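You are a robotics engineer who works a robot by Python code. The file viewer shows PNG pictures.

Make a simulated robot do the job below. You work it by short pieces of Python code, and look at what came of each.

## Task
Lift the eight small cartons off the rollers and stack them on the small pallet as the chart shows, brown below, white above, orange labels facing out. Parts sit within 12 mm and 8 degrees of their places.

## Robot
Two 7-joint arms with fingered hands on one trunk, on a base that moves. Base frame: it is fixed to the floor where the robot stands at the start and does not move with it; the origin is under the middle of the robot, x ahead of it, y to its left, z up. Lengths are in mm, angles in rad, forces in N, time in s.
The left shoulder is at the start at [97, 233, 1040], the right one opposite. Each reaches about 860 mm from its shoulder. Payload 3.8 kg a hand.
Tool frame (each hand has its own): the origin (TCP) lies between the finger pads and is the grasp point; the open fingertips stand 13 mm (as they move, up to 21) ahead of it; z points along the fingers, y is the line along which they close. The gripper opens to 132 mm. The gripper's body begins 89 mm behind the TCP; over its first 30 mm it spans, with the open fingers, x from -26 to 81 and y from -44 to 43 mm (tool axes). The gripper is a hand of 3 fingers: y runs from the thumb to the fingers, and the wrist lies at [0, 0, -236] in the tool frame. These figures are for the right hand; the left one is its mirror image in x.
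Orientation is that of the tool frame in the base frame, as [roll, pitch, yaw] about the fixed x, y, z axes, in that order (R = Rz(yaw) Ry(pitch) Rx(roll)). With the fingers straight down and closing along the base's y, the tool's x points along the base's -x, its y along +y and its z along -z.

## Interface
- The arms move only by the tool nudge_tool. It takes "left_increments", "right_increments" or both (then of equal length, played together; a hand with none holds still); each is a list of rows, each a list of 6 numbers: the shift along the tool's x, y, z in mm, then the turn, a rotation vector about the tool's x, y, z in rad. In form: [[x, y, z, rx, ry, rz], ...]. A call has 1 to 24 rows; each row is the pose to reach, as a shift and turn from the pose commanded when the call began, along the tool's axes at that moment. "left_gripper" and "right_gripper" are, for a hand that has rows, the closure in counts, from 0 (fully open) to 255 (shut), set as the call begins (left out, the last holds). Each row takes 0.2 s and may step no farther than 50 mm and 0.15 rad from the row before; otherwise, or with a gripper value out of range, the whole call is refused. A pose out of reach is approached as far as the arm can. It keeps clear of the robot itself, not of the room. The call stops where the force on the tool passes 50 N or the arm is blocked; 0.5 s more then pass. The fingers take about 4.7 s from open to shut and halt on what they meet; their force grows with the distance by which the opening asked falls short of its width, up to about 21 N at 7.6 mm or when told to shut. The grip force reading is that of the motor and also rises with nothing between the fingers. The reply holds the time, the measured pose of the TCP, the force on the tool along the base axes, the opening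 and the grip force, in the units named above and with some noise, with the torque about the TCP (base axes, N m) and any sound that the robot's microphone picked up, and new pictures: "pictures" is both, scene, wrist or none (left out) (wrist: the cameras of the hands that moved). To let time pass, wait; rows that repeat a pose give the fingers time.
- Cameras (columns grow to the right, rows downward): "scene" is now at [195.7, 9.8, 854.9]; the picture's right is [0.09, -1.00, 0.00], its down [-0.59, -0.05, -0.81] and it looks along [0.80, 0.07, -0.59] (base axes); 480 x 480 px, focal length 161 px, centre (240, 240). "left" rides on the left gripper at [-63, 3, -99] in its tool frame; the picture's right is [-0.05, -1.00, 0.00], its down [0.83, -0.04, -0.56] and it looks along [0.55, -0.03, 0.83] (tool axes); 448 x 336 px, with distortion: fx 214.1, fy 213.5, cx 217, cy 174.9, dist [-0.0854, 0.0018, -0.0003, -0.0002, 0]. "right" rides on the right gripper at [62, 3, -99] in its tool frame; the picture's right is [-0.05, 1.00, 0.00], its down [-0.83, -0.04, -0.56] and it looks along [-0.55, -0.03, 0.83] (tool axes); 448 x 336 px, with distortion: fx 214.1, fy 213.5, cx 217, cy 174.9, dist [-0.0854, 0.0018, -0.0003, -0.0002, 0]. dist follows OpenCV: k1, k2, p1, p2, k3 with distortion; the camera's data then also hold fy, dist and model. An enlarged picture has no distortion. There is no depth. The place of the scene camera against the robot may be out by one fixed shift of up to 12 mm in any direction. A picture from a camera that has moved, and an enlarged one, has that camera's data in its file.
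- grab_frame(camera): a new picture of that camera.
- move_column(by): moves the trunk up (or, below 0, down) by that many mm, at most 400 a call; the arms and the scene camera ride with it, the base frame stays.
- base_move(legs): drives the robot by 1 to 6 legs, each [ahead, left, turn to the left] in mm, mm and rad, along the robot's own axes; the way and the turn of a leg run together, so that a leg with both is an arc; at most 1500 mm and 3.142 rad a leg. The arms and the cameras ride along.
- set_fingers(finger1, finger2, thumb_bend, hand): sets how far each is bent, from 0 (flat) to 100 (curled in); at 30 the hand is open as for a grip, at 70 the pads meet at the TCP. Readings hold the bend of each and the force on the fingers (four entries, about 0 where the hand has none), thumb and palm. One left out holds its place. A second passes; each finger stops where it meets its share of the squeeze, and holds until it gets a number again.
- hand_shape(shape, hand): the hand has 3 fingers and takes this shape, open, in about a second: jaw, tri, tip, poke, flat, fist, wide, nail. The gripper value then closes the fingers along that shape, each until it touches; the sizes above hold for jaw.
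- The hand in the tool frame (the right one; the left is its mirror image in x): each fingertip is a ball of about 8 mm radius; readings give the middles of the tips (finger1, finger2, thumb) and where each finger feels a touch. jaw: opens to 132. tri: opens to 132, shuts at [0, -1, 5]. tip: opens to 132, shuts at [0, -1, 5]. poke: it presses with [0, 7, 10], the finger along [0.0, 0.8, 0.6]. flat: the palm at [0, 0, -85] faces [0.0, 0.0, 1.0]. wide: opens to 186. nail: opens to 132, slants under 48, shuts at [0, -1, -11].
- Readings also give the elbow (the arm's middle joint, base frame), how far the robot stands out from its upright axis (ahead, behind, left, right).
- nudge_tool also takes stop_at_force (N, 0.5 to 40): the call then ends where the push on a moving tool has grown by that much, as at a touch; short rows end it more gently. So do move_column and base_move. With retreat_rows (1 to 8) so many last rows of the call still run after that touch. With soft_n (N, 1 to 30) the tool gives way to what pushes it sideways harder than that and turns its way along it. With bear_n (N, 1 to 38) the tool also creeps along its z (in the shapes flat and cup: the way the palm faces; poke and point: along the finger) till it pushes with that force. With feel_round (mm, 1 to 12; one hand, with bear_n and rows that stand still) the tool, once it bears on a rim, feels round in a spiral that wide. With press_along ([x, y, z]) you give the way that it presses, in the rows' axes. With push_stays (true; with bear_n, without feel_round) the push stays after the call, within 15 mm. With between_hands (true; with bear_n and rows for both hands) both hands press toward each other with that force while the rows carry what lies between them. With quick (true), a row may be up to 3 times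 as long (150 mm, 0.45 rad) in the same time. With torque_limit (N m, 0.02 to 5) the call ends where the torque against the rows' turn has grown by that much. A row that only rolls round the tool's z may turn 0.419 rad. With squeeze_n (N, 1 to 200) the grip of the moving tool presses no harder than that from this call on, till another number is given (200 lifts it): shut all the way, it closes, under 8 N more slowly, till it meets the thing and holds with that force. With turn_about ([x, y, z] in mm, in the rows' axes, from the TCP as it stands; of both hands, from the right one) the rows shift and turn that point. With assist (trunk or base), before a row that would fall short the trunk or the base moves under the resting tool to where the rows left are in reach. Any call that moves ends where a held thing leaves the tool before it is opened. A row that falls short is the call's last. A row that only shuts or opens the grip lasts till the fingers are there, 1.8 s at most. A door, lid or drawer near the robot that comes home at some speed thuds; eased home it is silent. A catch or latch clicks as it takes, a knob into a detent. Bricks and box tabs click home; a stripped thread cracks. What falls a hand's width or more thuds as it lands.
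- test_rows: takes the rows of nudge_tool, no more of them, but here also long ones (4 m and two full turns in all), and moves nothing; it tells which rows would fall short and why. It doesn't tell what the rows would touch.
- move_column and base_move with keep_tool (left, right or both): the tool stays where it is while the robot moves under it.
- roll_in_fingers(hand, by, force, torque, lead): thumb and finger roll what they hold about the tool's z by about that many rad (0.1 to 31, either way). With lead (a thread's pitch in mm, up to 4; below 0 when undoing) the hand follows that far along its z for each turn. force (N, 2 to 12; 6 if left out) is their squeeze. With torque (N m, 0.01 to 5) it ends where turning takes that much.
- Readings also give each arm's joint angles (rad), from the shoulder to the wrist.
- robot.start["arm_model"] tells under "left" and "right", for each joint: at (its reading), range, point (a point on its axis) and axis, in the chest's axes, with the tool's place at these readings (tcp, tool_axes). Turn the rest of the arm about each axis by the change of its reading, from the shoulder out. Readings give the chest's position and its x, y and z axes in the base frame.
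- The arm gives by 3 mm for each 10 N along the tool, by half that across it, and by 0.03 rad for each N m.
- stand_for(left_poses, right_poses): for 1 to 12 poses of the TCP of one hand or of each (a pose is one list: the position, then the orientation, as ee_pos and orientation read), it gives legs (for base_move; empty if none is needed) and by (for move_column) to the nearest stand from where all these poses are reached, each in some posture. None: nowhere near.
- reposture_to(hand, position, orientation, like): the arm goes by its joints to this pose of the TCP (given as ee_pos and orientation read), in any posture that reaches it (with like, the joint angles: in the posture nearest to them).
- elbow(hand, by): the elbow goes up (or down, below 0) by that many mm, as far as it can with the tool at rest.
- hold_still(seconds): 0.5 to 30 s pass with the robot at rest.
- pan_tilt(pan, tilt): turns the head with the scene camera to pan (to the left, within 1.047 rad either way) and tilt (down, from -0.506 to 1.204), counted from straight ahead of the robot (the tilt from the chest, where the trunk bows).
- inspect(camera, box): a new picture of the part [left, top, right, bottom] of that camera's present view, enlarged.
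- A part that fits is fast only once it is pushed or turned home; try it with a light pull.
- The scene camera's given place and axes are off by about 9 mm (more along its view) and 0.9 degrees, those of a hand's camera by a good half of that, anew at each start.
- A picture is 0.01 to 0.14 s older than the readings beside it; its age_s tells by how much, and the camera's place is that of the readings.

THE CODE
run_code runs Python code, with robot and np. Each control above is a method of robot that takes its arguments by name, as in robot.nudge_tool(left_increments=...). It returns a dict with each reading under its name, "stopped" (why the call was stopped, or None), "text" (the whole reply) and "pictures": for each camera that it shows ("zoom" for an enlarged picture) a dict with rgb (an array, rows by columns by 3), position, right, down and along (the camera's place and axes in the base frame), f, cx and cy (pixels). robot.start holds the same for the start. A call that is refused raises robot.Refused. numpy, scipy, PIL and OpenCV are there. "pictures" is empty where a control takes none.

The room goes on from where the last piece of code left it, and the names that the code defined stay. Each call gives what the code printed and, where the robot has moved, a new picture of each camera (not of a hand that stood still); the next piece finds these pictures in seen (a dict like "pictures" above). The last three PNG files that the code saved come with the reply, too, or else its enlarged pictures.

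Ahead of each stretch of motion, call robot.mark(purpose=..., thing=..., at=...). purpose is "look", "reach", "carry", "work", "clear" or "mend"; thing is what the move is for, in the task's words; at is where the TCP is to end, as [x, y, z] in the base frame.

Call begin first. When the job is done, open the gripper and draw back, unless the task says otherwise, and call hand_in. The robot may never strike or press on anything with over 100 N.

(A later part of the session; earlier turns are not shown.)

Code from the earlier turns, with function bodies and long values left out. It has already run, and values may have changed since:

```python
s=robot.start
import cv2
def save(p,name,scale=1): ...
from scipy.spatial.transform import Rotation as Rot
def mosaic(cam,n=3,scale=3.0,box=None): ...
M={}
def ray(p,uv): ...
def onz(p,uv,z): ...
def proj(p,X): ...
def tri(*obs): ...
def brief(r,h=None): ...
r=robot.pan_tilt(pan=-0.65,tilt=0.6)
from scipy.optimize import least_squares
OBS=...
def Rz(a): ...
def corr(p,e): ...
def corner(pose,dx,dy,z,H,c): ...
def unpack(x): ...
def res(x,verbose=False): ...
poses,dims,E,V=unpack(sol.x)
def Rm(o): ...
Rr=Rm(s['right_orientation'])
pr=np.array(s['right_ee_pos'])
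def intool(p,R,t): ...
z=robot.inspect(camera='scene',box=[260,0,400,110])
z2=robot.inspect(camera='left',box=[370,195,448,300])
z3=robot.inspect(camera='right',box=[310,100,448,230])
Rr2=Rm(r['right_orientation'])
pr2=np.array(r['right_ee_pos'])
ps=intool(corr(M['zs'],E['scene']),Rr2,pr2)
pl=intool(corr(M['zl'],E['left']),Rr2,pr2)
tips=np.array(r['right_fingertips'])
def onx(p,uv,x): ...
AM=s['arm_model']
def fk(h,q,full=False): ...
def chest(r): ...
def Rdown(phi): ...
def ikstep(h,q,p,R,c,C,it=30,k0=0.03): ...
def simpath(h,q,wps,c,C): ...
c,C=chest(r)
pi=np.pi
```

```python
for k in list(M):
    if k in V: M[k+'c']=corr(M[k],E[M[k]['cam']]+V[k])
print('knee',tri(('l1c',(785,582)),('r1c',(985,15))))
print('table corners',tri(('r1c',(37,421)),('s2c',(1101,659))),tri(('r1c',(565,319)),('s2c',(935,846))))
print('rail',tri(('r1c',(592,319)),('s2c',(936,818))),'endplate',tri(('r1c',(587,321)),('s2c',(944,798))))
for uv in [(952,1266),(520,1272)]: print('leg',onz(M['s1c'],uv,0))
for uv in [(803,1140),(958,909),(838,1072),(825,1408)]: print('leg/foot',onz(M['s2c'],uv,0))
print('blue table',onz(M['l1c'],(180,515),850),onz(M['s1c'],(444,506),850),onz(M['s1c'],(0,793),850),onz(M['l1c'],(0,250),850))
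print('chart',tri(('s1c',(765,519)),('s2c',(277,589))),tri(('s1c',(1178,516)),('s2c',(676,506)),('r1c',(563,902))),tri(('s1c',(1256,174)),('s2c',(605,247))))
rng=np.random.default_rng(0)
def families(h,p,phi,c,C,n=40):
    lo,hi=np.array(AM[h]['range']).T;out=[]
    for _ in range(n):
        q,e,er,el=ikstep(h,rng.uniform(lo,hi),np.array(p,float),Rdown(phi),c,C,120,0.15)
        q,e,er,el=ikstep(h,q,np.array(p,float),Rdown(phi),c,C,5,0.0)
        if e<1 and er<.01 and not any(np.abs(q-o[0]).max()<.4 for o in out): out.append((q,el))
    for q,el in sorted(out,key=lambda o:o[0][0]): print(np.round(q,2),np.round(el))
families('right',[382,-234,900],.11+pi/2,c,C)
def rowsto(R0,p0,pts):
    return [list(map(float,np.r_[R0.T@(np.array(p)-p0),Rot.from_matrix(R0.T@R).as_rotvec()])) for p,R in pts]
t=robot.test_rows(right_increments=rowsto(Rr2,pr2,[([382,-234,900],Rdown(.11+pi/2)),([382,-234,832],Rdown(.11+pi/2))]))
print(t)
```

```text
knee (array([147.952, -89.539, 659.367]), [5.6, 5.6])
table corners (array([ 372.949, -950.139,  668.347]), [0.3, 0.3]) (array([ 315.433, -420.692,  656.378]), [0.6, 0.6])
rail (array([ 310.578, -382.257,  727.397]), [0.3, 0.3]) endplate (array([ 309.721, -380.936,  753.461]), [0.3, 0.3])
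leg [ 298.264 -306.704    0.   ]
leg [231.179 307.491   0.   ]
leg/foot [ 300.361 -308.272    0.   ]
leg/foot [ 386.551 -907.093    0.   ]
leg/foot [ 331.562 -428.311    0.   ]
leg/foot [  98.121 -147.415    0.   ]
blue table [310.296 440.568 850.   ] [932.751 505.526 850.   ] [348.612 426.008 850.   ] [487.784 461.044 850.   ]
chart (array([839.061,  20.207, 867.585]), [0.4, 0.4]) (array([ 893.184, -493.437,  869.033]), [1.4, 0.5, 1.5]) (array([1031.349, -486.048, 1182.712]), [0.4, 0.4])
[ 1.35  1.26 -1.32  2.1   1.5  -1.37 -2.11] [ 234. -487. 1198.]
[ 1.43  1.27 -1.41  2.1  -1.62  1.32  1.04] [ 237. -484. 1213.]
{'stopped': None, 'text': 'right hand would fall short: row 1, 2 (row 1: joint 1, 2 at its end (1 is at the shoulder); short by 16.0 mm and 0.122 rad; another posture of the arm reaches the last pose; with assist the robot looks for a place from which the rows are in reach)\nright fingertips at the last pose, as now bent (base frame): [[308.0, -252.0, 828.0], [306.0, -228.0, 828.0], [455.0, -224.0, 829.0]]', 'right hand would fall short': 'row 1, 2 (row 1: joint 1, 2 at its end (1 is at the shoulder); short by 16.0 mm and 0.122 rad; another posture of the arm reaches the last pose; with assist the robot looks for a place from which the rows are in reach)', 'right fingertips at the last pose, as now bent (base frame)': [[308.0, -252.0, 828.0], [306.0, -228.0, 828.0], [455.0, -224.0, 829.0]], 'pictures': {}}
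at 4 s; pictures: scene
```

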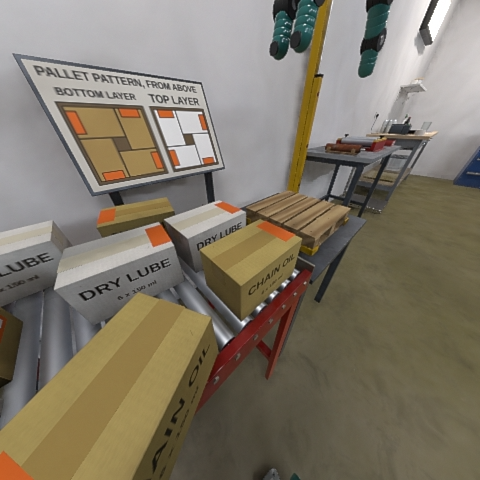

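```python
from scipy.ndimage import gaussian_filter1d
TH=0.112
def ab(a,b,z=0): return Rz(TH)@np.array([a,b,z],float)
def toab(p): return Rz(-TH)@np.array(p,float)
PHI={'left':0.0,'right':0.0}
LAST=r
def cur(h,r=None):
    r=r or LAST
    R=Rm(r[h+'_orientation']);ph=np.arctan2(-R[1,0],-R[0,0]);ph+=2*pi*round((PHI[h]-ph)/(2*pi))
    return np.array(r[h+'_ee_pos']),R,ph
def upd(r):
    global LAST
    LAST=r
    for h in PHI: PHI[h]=cur(h)[2]
    return r
def dense(h,wps,step,rstep,rnd):
    p,R,ph=cur(h);W=np.array([np.r_[p,ph]]+[np.array(w,float) for w in wps])
    ln=lambda d:max(np.linalg.norm(d[:3])/step,abs(d[3])/rstep,1e-6)
    pts=[W[0]]
    for i in range(1,len(W)-1):
        a,b,c_=W[i-1],W[i],W[i+1]
        f1=min(.5,rnd/max(np.linalg.norm((b-a)[:3]),1e-6));f2=min(.5,rnd/max(np.linalg.norm((c_-b)[:3]),1e-6))
        A=b+(a-b)*f1;B=b+(c_-b)*f2
        pts+=[(1-t)**2*A+2*t*(1-t)*b+t*t*B for t in np.linspace(0,1,12)]
    pts=np.array(pts+[W[-1]]);S=np.r_[0,np.cumsum([ln(d) for d in np.diff(pts,axis=0)])]
    return pts,S
def prof(n):
    v=np.ones(n)
    for i,k in enumerate([.35,.7]):
        if i<n: v[i]=min(v[i],k);v[n-1-i]=min(v[n-1-i],k)
    return v
def plan(left=None,right=None,step=40,rstep=.14,rnd=35,n=None):
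    D={h:dense(h,w,step,rstep,rnd) for h,w in (('left',left),('right',right)) if w is not None}
    need=max(S[-1] for _,S in D.values());k=n or 1
    while prof(k).sum()<need:k+=1
    u=np.cumsum(prof(k))/prof(k).sum();out={};P={}
    for h,(pts,S) in D.items():
        X=np.stack([np.interp(u*S[-1],S,pts[:,j]) for j in range(4)],1);p,R,ph=cur(h)
        out[h+'_increments']=rowsto(R,p,[(x[:3],Rdown(x[3])) for x in X]);P[h]=X
    return out,P
def test(left=None,right=None,**k):
    rows,P=plan(left,right,**k);print('rows',[len(v) for v in rows.values()])
    print([l for l in robot.test_rows(**rows)['text'].split('\n') if 'fingertips' not in l]);return P
def go(left=None,right=None,step=40,rstep=.14,rnd=35,n=None,**kw):
    rows,P=plan(left,right,step,rstep,rnd,n)
    t=robot.test_rows(**rows)['text']
    if 'would fall short' in t and 'no row' not in t: raise Exception(t)
    r=robot.nudge_tool(**rows,**kw)
    if not r['stopped']:
        for h in P: PHI[h]=P[h][-1][3]
    return upd(r)
q0=np.array(r['right_joint angles'])
q1,e,er,el=ikstep('right',[1.43,1.27,-1.41,2.1,-1.62,1.32,1.04],np.array([382,-234.5,930.]),Rdown(.111+pi/2),c,C,20,0)
print(q1)
for t_ in np.linspace(0,1,9):
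    T,RT=fk('right',q0+(q1-q0)*t_);print(np.round(c+C@T),np.round(C@RT[:,2],2))
_=test(left=[[295,14.5,930,.606+pi/2]])
_=test(left=[[295,14.5,930,.606+pi/2],[295,14.5,832,.606+pi/2]])
```

```text
[ 1.475  1.297 -1.381  2.115 -1.552  1.362  1.024]
[ 327. -293. 1108.] [ 0. -0. -1.]
[ 329. -344. 1111.] [ 0.07  0.04 -1.  ]
[ 329. -376. 1094.] [ 0.11  0.1  -0.99]
[ 333. -386. 1064.] [ 0.11  0.16 -0.98]
[ 341. -375. 1028.] [ 0.08  0.2  -0.98]
[ 352. -347.  994.] [ 0.04  0.22 -0.97]
[ 363. -309.  965.] [ 0.    0.2  -0.98]
[ 373. -269.  944.] [-0.02  0.12 -0.99]
[ 382. -234.  930.] [-0. -0. -1.]
rows [18]
['every row is in reach']
rows [20]
['every row is in reach']
at 4 s; pictures: scene
```

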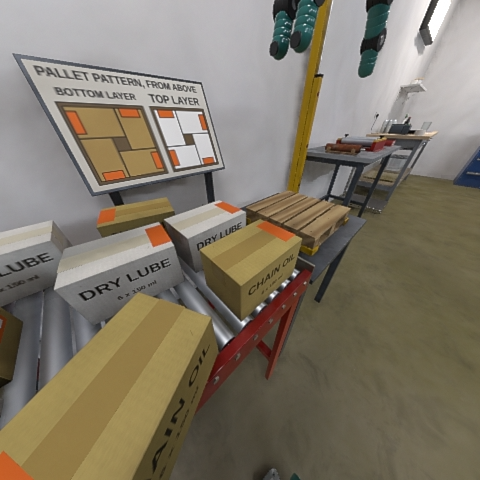

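```python
robot.mark(purpose="reach",thing="brown carton, near right",at=[382,-234,832])
eul=lambda ph:[float(x) for x in Rot.from_matrix(Rdown(ph)).as_euler('xyz')]
r=robot.reposture_to(hand='right',position=[382,-234.5,915],orientation=eul(.111+pi/2),like=[float(x) for x in q1])
PHI['right']=.111+pi/2;upd(r);brief(r)
if not r['stopped']:
    robot.mark(purpose="reach",thing="brown carton, overhanging the rail",at=[295,15,832])
    r=go(left=[[340,14.5,990,1.6],[295,14.5,905,.606+pi/2]]);brief(r)
def snap(name,cam,n=3,scale=None,box=None):
    M[name]=mosaic(cam,n,scale or (3 if cam=='scene' else 2.5),box);M[name]['r']=LAST;save(M[name],name+'.png')
snap('r3','right');snap('l3','left');snap('s3','scene')
```

```text
time 8.0; stopped None; robot x, y, heading [1.9, 1.6, 0.003]; chest position [-15.4, 0.9, 1180.9]; trunk travel left (down, up) [-479.0, 2.0]; 
left {'ee_pos': [438.7, 14.3, 1155.8], 'orientation': [-3.141, 0.002, 3.14], 'force': [0.2, 0.1, -0.2], 'torque': [0.03, 0.03, 0.02], 'opening': 131.9, 'finger_force': 0.0, 'finger forces': [0.0, 0.0, 0.0, 0.0, 0.0, 0.0], 'joint angles': [1.883, 0.618, -1.026, 1.442, -1.351, 1.899, -0.274], 'elbow': [336.5, 273.1, 1288.9]}
right {'ee_pos': [382.6, -235.2, 914.2], 'orientation': [-3.139, 0.0, -1.458], 'force': [0.3, -0.2, -0.1], 'torque': [0.01, 0.02, 0.01], 'opening': 131.7, 'finger_force': 0.1, 'finger forces': [0.0, 0.0, 0.0, 0.0, 0.1, 0.0], 'joint angles': [1.41, 1.281, -1.354, 2.11, -1.599, 1.358, 1.026], 'elbow': [233.1, -485.3, 1218.1]}
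time 12.0; stopped None; robot x, y, heading [1.9, 1.6, 0.003]; chest position [-15.4, 1.0, 1180.9]; trunk travel left (down, up) [-479.0, 2.0]; 
left {'ee_pos': [294.1, 14.3, 905.4], 'orientation': [-3.14, 0.002, -0.962], 'force': [0.5, -0.3, 0.3], 'torque': [0.02, 0.0, 0.01], 'opening': 131.9, 'finger_force': 0.1, 'finger forces': [0.1, 0.0, 0.0, 0.1, 0.0, 0.1], 'joint angles': [1.681, 0.634, -1.511, 2.129, -1.635, 1.34, 2.449], 'elbow': [343.7, 299.7, 1213.2]}
right {'ee_pos': [382.5, -235.2, 914.3], 'orientation': [-3.14, 0.001, -1.461], 'force': [-0.4, 0.2, -0.2], 'torque': [-0.02, -0.03, 0.01], 'opening': 131.7, 'finger_force': 0.0, 'finger forces': [0.0, 0.1, 0.1, 0.0, 0.0, 0.0], 'joint angles': [1.41, 1.281, -1.354, 2.11, -1.599, 1.358, 1.026], 'elbow': [232.7, -485.7, 1213.5]}
  >> left joints allow a turn about the tool's z of: [5.411, -0.524]
at 12 s; pictures: scene, right, left, r3.png, l3.png, s3.png
```

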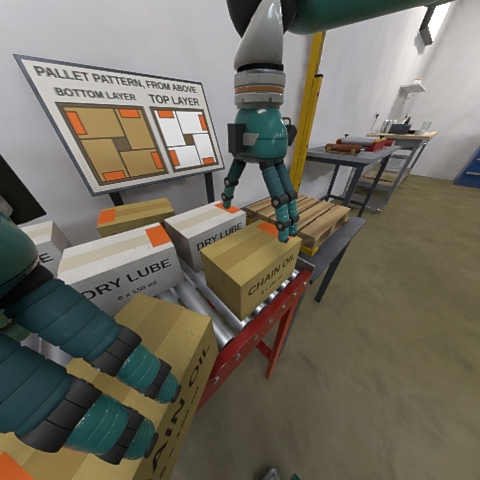

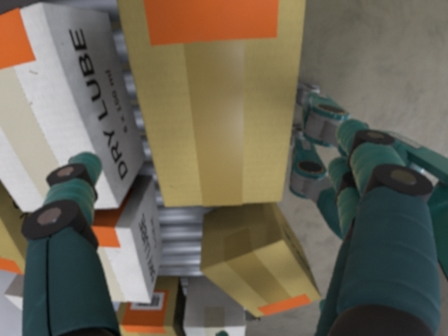

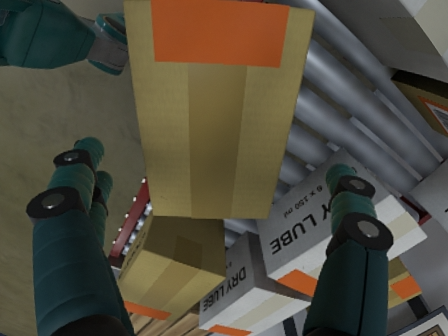

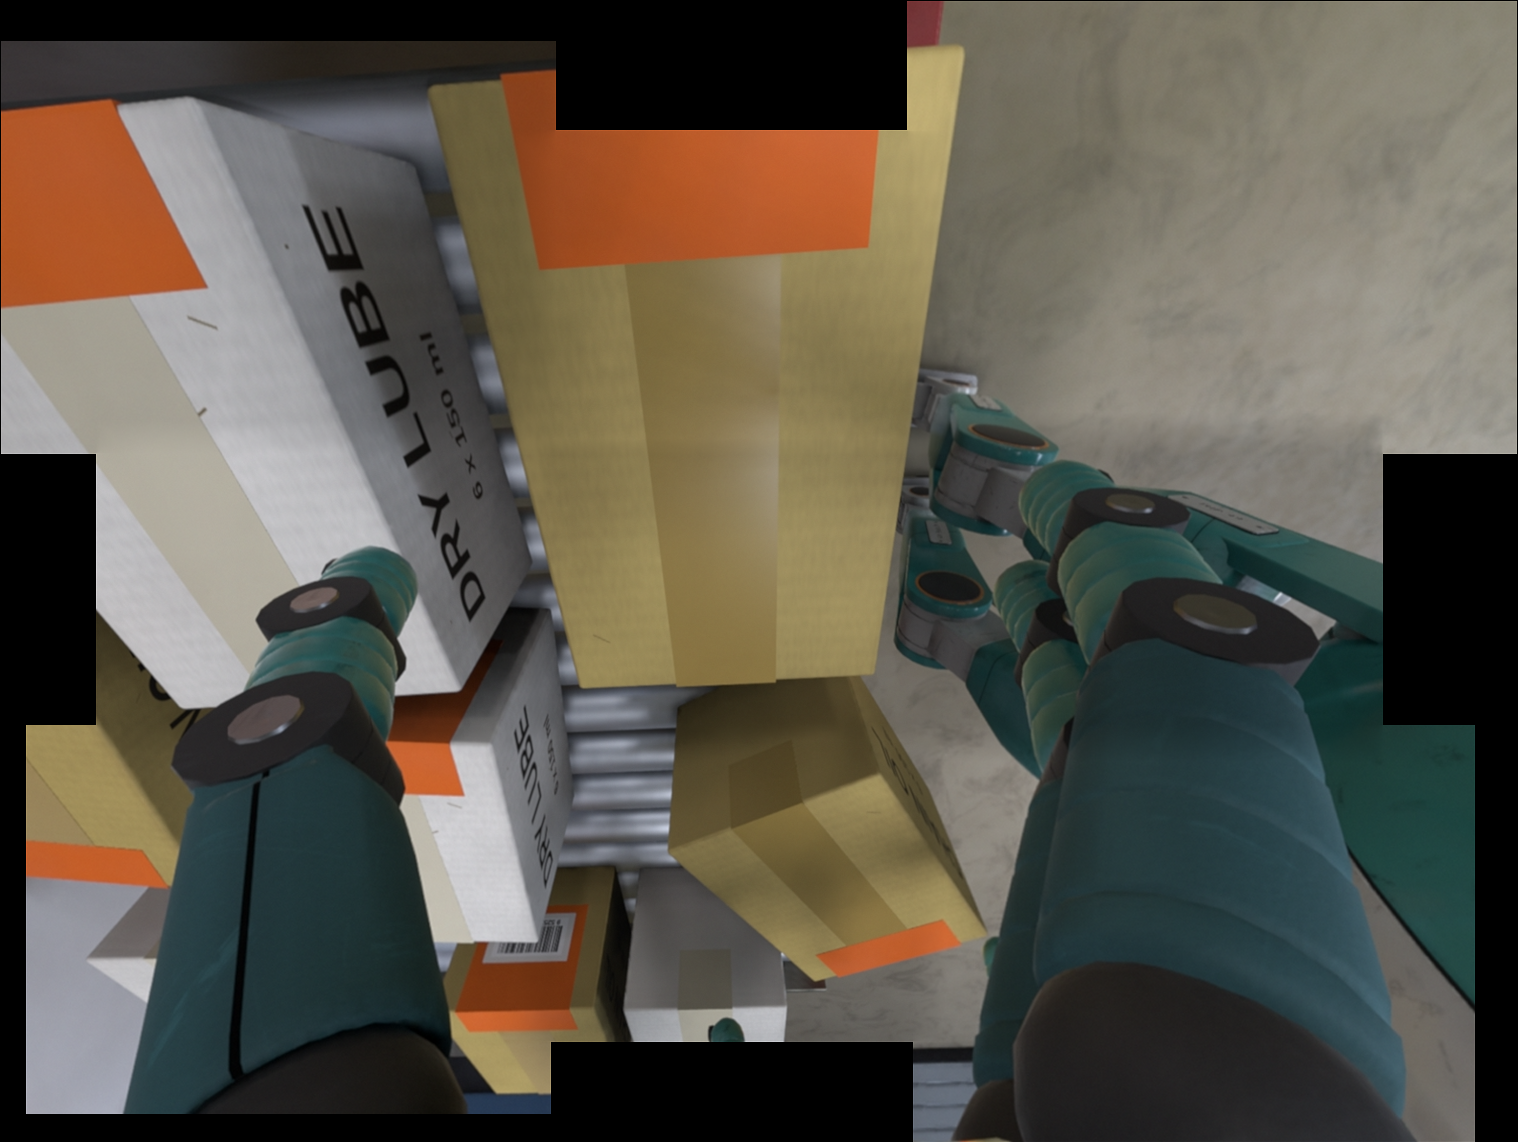

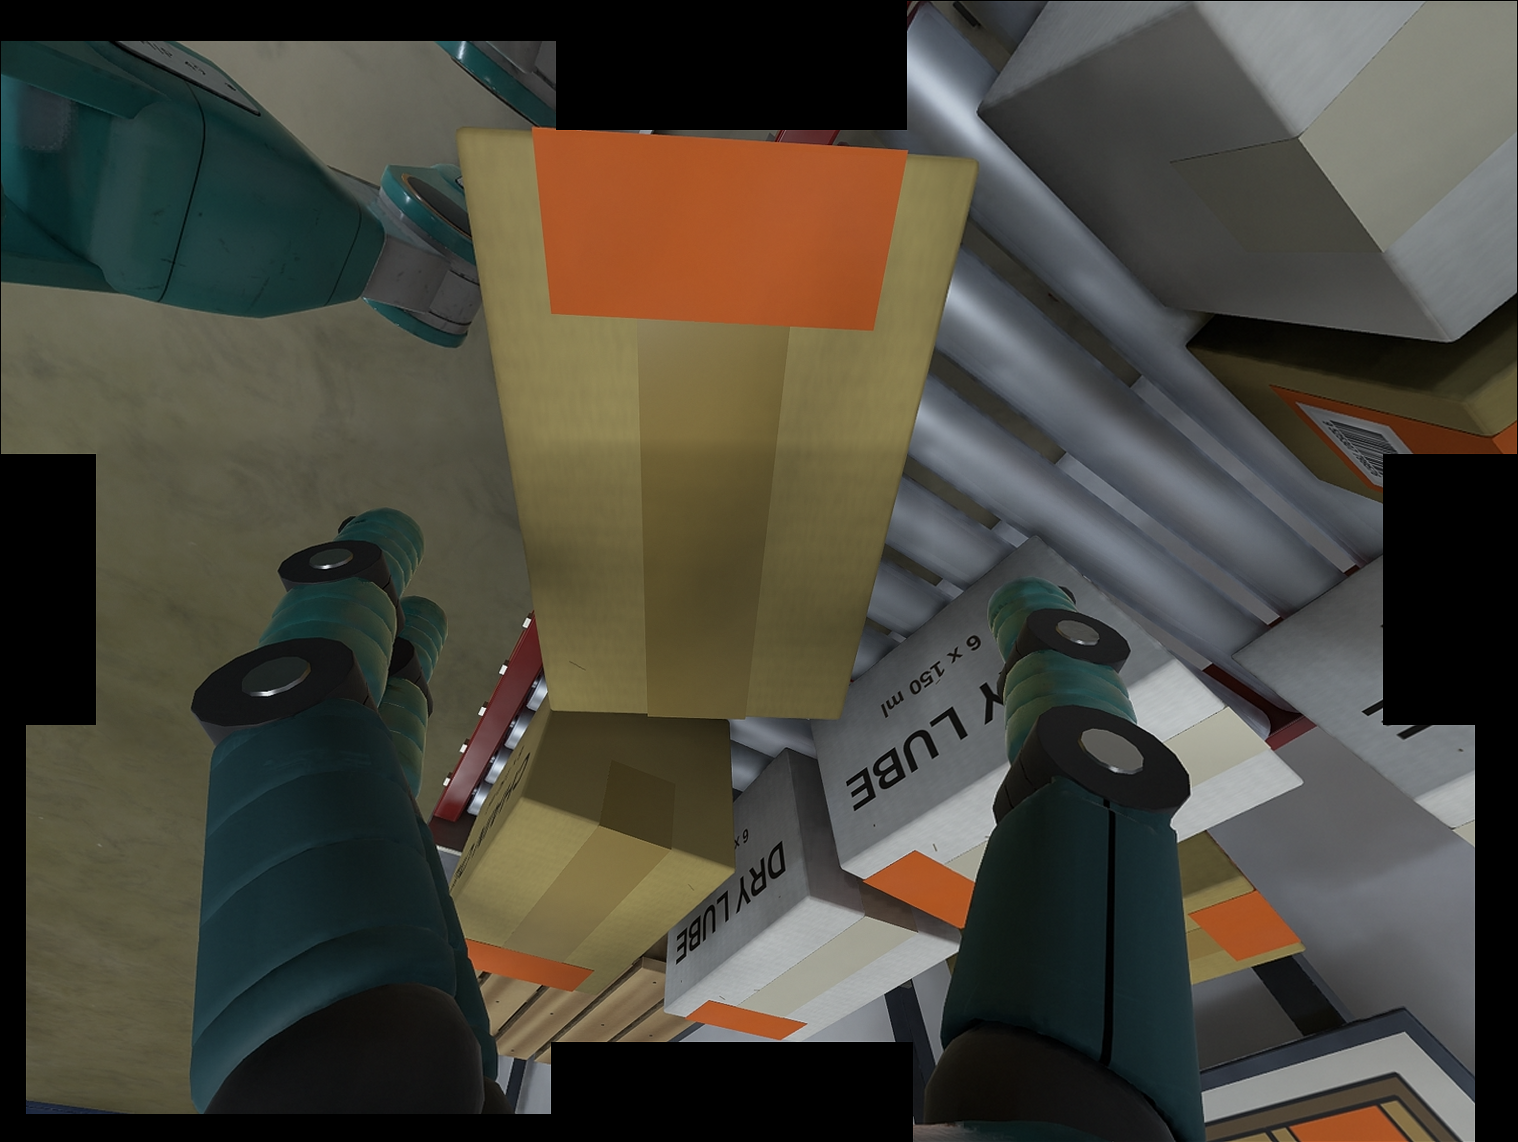

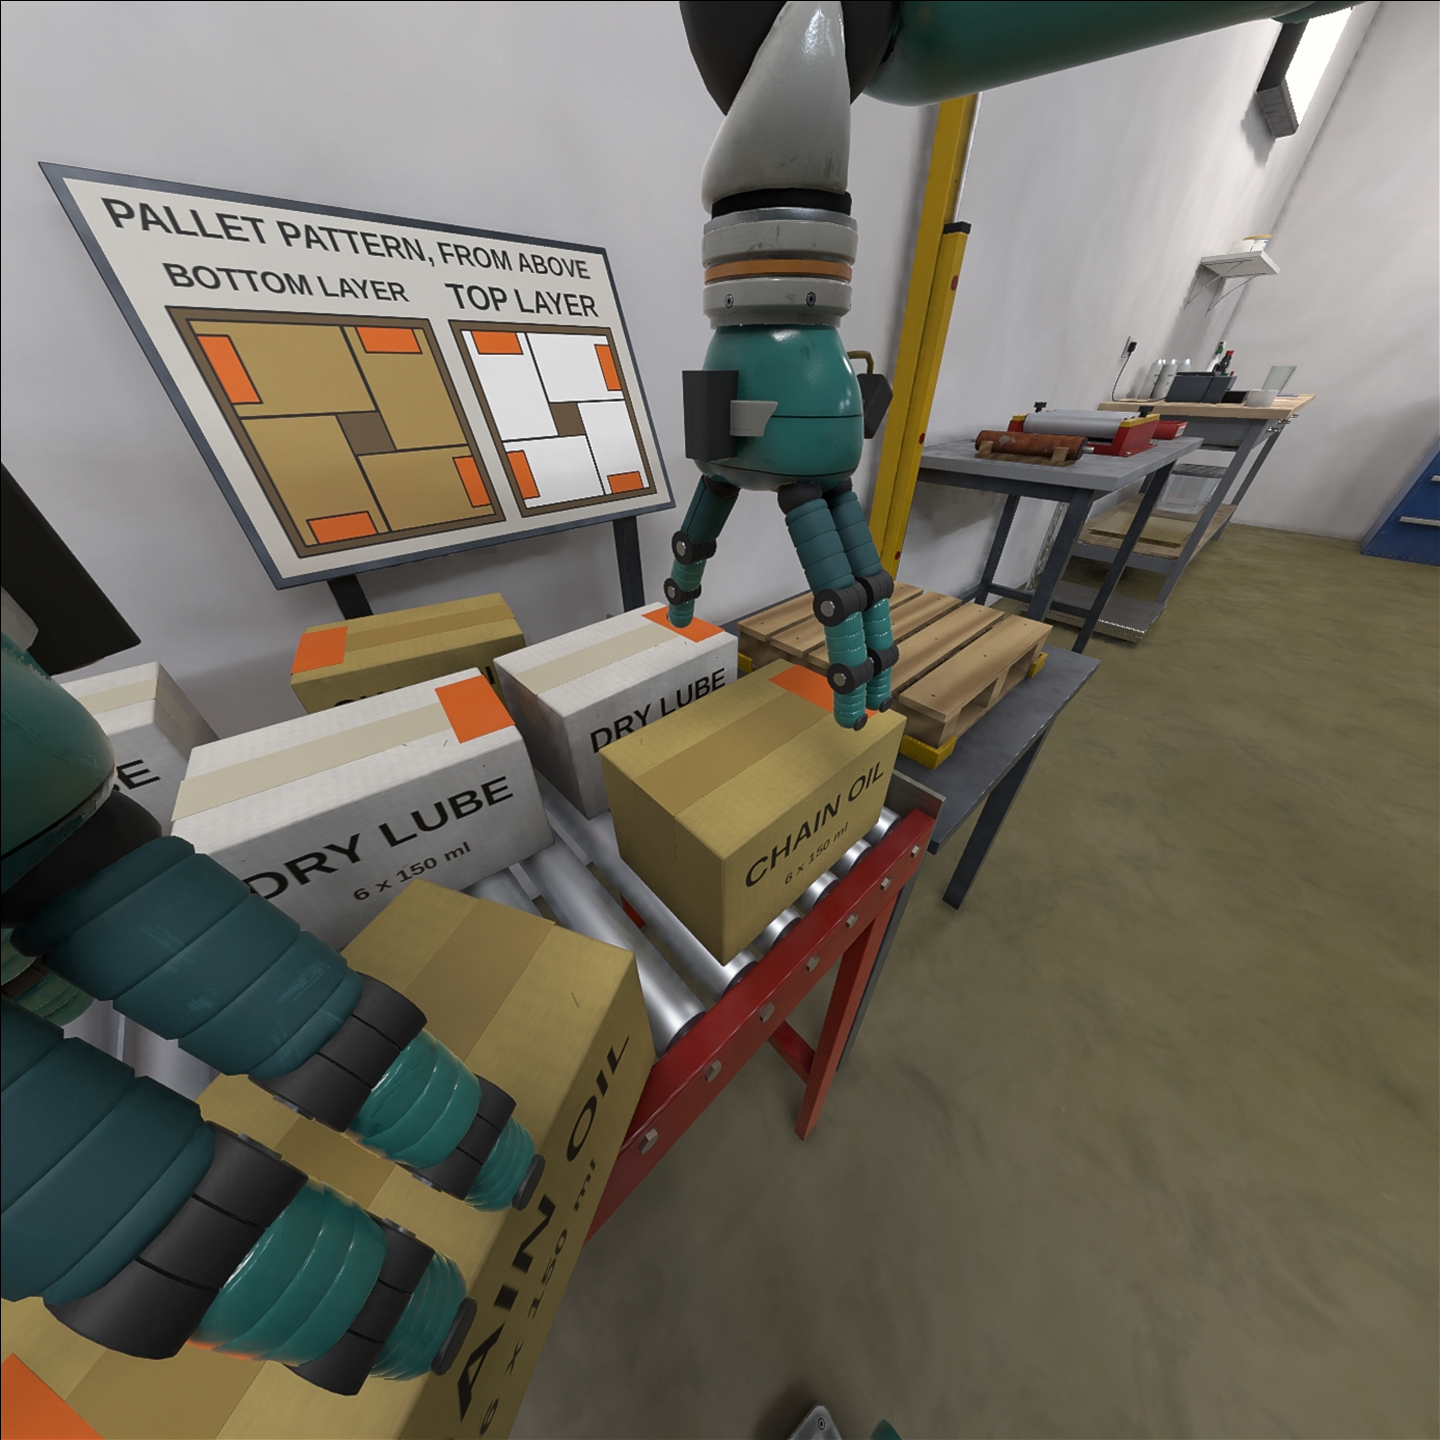

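```python
del OBS['s1']['W3']['FL'],OBS['s1']['W3']['bNL'],OBS['r0']['P']['NL']
OBS['r3']={'B2':dict(FR=(428,86),NR=(965,44),NL=(875,674),FL=(580,688)),'W1':dict(NR=(190,96),NL=(459,690),FL=(184,709),bNR=(415,163),bNL=(531,563)),
 'B1':dict(FR=(668,851),NR=(881,773),NL=(987,937),FL=(817,982)),'W2':dict(NR=(490,738),NL=(537,941)),'W4':dict(FR=(87,961)),'W3':dict(FR=(624,1008),NR=(786,1005))}
OBS['l3']={'B1':dict(NL=(456,127),FL=(980,159),FR=(840,719),NR=(551,710)),'W3':dict(FR=(1450,343),bNR=(978,110)),'B2':dict(NL=(521,798),FL=(735,870)),
 'W2':dict(NR=(840,866),FL=(1304,782),bNL=(1036,535)),'W1':dict(NR=(664,1010),NL=(815,897)),'B4':dict(FL=(1306,949)),'W4':dict(bNR=(1232,655))}
OBS['s3']={n:{k:(v[0]+.5,v[1]+.7) for k,v in d.items()} for n,d in OBS['s2'].items()}
def tipw(r,h,i): return np.array(r[h+'_ee_pos'])+Rm(r[h+'_orientation'])@np.array(r[h+'_fingertips'][i])
PTS={'s3':[(tipw(r,'right',2),(680,614),1.5),(tipw(r,'right',1),(850,712),2),(tipw(r,'right',0),(877,698),2),(tipw(r,'left',1),(502,1175),8),(tipw(r,'left',0),(425,1330),10)],
 'r3':[(tipw(r,'right',0),(1065,498),8),(tipw(r,'right',1),(1034,595),8),(tipw(r,'right',2),(376,581),8),(tipw(r,'left',2),(727,1036),3)],
 'l3':[(tipw(r,'left',0),(380,545),8),(tipw(r,'left',1),(409,631),8),(tipw(r,'left',2),(1029,612),8)]}
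def bundle(poses0,dims0,E0,use=None,verbose=3.5):
    views=use or list(OBS);names=[n for n in poses0 if any(n in OBS[v] for v in views)];cams=['scene','left','right']
    def unpack(x):
        P={n:x[3*i:3*i+3] for i,n in enumerate(names)};k=3*len(names)
        d=x[k:k+7];k+=7
        E={c:x[k+6*i:k+6*i+6] for i,c in enumerate(cams)};k+=18
        return P,d,E,{v:x[k+6*i:k+6*i+6] for i,v in enumerate(views)}
    def res(x,vb=None):
        P,(W,L,H,zt,px,py,pz),E,V=unpack(x);out=[]
        for v in views:
            p=corr(M[v],E[M[v]['cam']]+V[v])
            for n,d in OBS[v].items():
                z=pz+H if n[0]=='b' else pz+2*H if n[0]=='t' else zt
                for c,uv in d.items():
                    X=corner(P[n],px,py,pz,0,c) if n=='P' else corner(P[n],W,L,z,H,c)
                    e=proj(p,X)-uv;out+=list(e/1.5)
                    if vb and np.linalg.norm(e)>vb: print(v,n,c,e)
            for X,uv,sg in PTS.get(v,[]):
                e=proj(p,X)-uv;out+=list(e/sg)
                if vb and np.linalg.norm(e)>2*sg: print(v,'pt',e)
            out+=list(V[v][:3]/.7)+list(V[v][3:]/0.002)
        for c in E:
            k=1 if c=='scene' else 0.55
            out+=list(E[c][:3]/(7*k))+list(E[c][3:]/(0.012*k))
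        return np.array(out)
    x0=np.r_[np.concatenate([poses0[n] for n in names]),dims0,np.concatenate([E0[c] for c in cams]),np.zeros(6*len(views))]
    sol=least_squares(res,x0,loss='soft_l1',x_scale='jac',max_nfev=40);res(sol.x,verbose)
    P,d,E,V=unpack(sol.x);PP=dict(poses0);PP.update(P)
    for v in views: M[v+'c']=corr(M[v],E[M[v]['cam']]+V[v])
    return PP,d,E,V
poses,dims,E,V=bundle(poses,np.array(dims),E)
for n in poses: print(n,poses[n])
print(dims);print(E);print(V)
```

```text
s1 B3 FL [4.877 0.466]
s1 B3 NR [-5.745 -0.726]
s1 W4 NR [-4.794 -0.074]
s2 B1 FR [ 3.937 -1.899]
r3 W2 NR [-0.153  6.16 ]
l3 W1 NL [-6.131 -0.516]
s3 B1 FR [ 3.93  -1.663]
B1 [293.754  12.178   0.604]
B2 [ 380.349 -237.312    0.109]
B3 [496.838 264.524   0.093]
B4 [699.706 -77.147  -0.107]
W1 [ 549.354 -218.871    0.131]
W2 [532.523 -17.423  -0.01 ]
W3 [356.966 256.27    0.087]
W4 [699.773 191.867   0.089]
P [ 566.908 -664.658    0.108]
[118.378 178.918 107.473 849.068 325.794 332.036 740.467]
{'scene': array([  0.467,   1.152, -11.125,  -0.029,  -0.009,   0.   ]), 'left': array([-0.014, -4.753, -6.357, -0.003, -0.004,  0.008]), 'right': array([0.425, 3.101, 3.614, 0.006, 0.001, 0.007])}
{'s1': array([-1.385,  0.771, -2.976, -0.002,  0.   ,  0.001]), 'l1': array([ 0.187, -0.604,  0.441,  0.001,  0.001, -0.001]), 'r1': array([-0.584, -0.17 , -0.233,  0.002, -0.001, -0.001]), 'r0': array([ 0.181,  0.376,  0.234, -0.001,  0.   ,  0.001]), 'l0': array([-0.25 ,  0.428, -0.768, -0.001,  0.   ,  0.   ]), 's2': array([ 0.392, -0.328,  0.227,  0.   ,  0.   , -0.   ]), 'r3': array([ 0.315, -0.087,  0.087, -0.   ,  0.   ,  0.001]), 'l3': array([ 0.055, -0.007,  0.036, -0.   , -0.001,  0.001]), 's3': array([ 0.315, -0.22 ,  0.498,  0.001, -0.   , -0.   ])}
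at 12 s; pictures: none, as the robot has not moved
```

```python
ZT=849.;ZG=ZT-16
def gp(n,k,z): p=poses[n];return [p[0],p[1],z,p[2]+k*pi/2]
robot.mark(purpose="reach",thing="two brown cartons in the near row",at=[380,-237,833])
r=go(left=[gp('B1',1,875),gp('B1',1,ZG)],right=[gp('B2',1,878),gp('B2',1,ZG)],step=22,rnd=10);brief(r)
Z6=[0.]*6
if not r['stopped'] and max(abs(r['left_force'][2]),abs(r['right_force'][2]))<4:
    r=upd(robot.nudge_tool(left_increments=[Z6],right_increments=[Z6],left_gripper=255,right_gripper=255));brief(r)
    print(r['text'])
```

```text
time 13.6; stopped None; robot x, y, heading [1.9, 1.6, 0.003]; chest position [-15.8, 1.0, 1181.3]; trunk travel left (down, up) [-479.0, 2.0]; 
left {'ee_pos': [294.1, 11.3, 832.4], 'orientation': [-3.14, 0.002, -0.962], 'force': [-0.1, 0.3, -0.2], 'torque': [0.02, -0.01, 0.0], 'opening': 131.9, 'finger_force': 0.0, 'finger forces': [0.0, 0.0, 0.1, 0.0, 0.0, 0.0], 'joint angles': [1.571, 0.557, -1.634, 2.049, -1.803, 1.257, 2.457], 'elbow': [347.0, 288.8, 1167.7]}
right {'ee_pos': [380.3, -236.8, 835.0], 'orientation': [-3.14, 0.0, -1.461], 'force': [0.2, -0.2, 0.1], 'torque': [0.02, -0.03, 0.01], 'opening': 131.8, 'finger_force': 0.0, 'finger forces': [0.0, 0.0, 0.1, 0.0, 0.5, 0.1], 'joint angles': [1.271, 1.199, -1.433, 2.044, -1.775, 1.239, 1.042], 'elbow': [240.3, -481.6, 1170.8]}
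  >> left joints allow a turn about the tool's z of: [5.411, -0.524]
  >> right joints allow a turn about the tool's z of: [1.92, -4.014]
time 15.1; stopped None; robot x, y, heading [1.9, 1.6, 0.003]; chest position [-15.7, 1.1, 1181.2]; trunk travel left (down, up) [-479.0, 2.0]; 
left {'ee_pos': [294.4, 11.6, 832.8], 'orientation': [3.141, 0.002, -0.962], 'force': [0.7, 0.9, 0.7], 'torque': [0.01, 0.05, -0.03], 'opening': 117.4, 'finger_force': 20.8, 'finger forces': [11.2, 11.2, 0.1, 0.0, 23.4, 0.0], 'joint angles': [1.571, 0.559, -1.634, 2.051, -1.803, 1.257, 2.456], 'elbow': [347.7, 289.4, 1169.2]}
right {'ee_pos': [380.4, -236.8, 835.2], 'orientation': [3.141, 0.001, -1.461], 'force': [0.5, 0.3, 0.5], 'torque': [0.01, 0.08, 0.02], 'opening': 119.7, 'finger_force': 19.9, 'finger forces': [11.5, 11.5, 0.0, 0.0, 24.1, 0.1], 'joint angles': [1.271, 1.199, -1.433, 2.042, -1.773, 1.241, 1.04], 'elbow': [240.3, -481.6, 1170.8]}
  >> left joints allow a turn about the tool's z of: [5.411, -0.524]
  >> right joints allow a turn about the tool's z of: [1.92, -4.014]
time: 15.1
left_ee_pos: [294.4, 11.6, 832.8]
left_orientation: [3.141, 0.002, -0.962]
left_force: [0.7, 0.9, 0.7]
left_mean force: [-0.06, 0.24, 0.12]
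left_torque: [0.01, 0.05, -0.03]
left_opening: 117.4
left_finger_force: 20.8
left_shape: jaw
left_bend: [35.0, 35.0, 35.0]
left_finger forces: [11.2, 11.2, 0.1, 0.0, 23.4, 0.0]
left_fingertips: [[-11.7, 65.3, 5.6], [11.7, 65.1, 6.1], [-0.2, -64.2, 4.6]]
left_touch: [[-11.7, 60.0, 6.2], [12.5, 60.7, 6.5], [-0.8, -57.6, -17.0]]
left_joint angles: [1.571, 0.559, -1.634, 2.051, -1.803, 1.257, 2.456]
left_elbow: [347.7, 289.4, 1169.2]
right_ee_pos: [380.4, -236.8, 835.2]
right_orientation: [3.141, 0.001, -1.461]
right_force: [0.5, 0.3, 0.5]
right_mean force: [0.61, -0.03, 0.0]
right_torque: [0.01, 0.08, 0.02]
right_opening: 119.7
right_finger_force: 19.9
right_shape: jaw
right_bend: [36.0, 36.0, 32.0]
right_finger forces: [11.5, 11.5, 0.0, 0.0, 24.1, 0.1]
right_fingertips: [[11.7, 64.2, 5.3], [-11.9, 64.0, 5.7], [0.3, -68.4, 5.5]]
right_touch: [[12.0, 58.8, 6.2], [-11.6, 59.8, 5.9], [0.0, -59.4, -16.1]]
right_joint angles: [1.271, 1.199, -1.433, 2.042, -1.773, 1.241, 1.04]
right_elbow: [240.3, -481.6, 1170.8]
left joints allow a turn about the tool's z of: [5.411, -0.524]
right joints allow a turn about the tool's z of: [1.92, -4.014]
trunk travel left (down, up): [-479.0, 2.0]
robot x, y, heading: [1.9, 1.6, 0.003]
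stands out: [460.0, 280.0, 358.0, 552.0]
chest position: [-15.7, 1.1, 1181.2]
chest axes: [[0.9914, 0.0, -0.1311], [0.0, 1.0, -0.0001], [0.1311, 0.0001, 0.9914]]
head pan, tilt: [-0.648, 0.6]
at 15 s; pictures: scene, right, left
```

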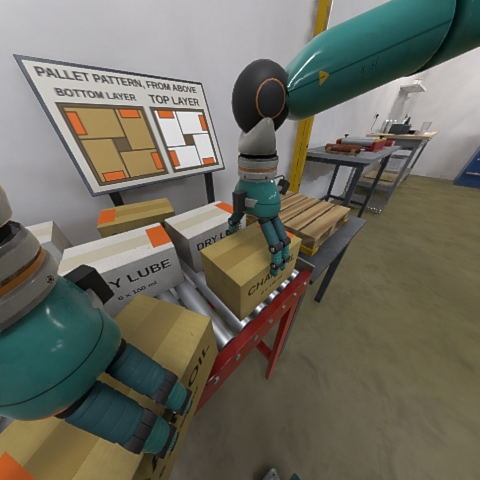

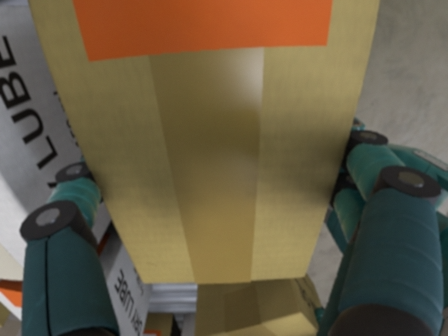

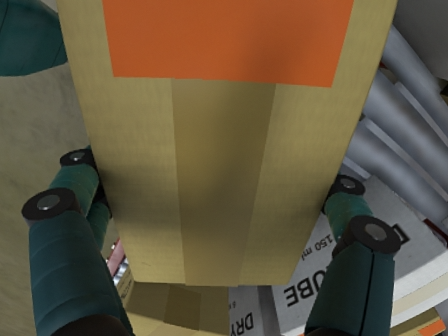

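```python
CW,CL,CH=118.6,179.0,107.5
def boxpts(c,R):
    # c: top centre; R: columns x(width),y(length),z(up)
    return np.array([c+R@np.array([sx*CW/2,sy*CL/2,-sz*CH]) for sz in(0,1) for sx,sy in((1,1),(1,-1),(-1,-1),(-1,1))])
EDG=[(0,1),(1,2),(2,3),(3,0),(4,5),(5,6),(6,7),(7,4),(0,4),(1,5),(2,6),(3,7)]
def cc(name): return corr(M[name],E[M[name]['cam']])
def overlay(name,boxes,out=None,crop=None,p=None):
    p=p or cc(name);im=p['rgb'].copy()
    for B in boxes:
        for i,j in EDG[:12 if len(B)==8 else 4]:
            X=B[i]+np.linspace(0,1,40)[:,None]*(B[j]-B[i]);ok=(X-p['position'])@p['along']>10
            for u in proj(p,X[ok]):
                if np.abs(u).max()<5000: cv2.circle(im,(int((u[0]-.5)*16),int((u[1]-.5)*16)),20,(0,255,0) if j<4 else (255,0,255),-1,cv2.LINE_AA,4)
    if crop: im=im[crop[1]:crop[3],crop[0]:crop[2]]
    save(im,(out or name)+'.png')
def wbox(n,z=None): q=poses[n];return boxpts(np.array([q[0],q[1],z or ZT]),Rz(q[2]))
snap('s4','scene');overlay('s4',[wbox('B1'),wbox('B2')],crop=(0,400,1100,1440))
snap('r4','right');overlay('r4',[wbox('B2')]);snap('l4','left');overlay('l4',[wbox('B1')])
```

```text
at 15 s; pictures: s4.png, r4.png, l4.png
```

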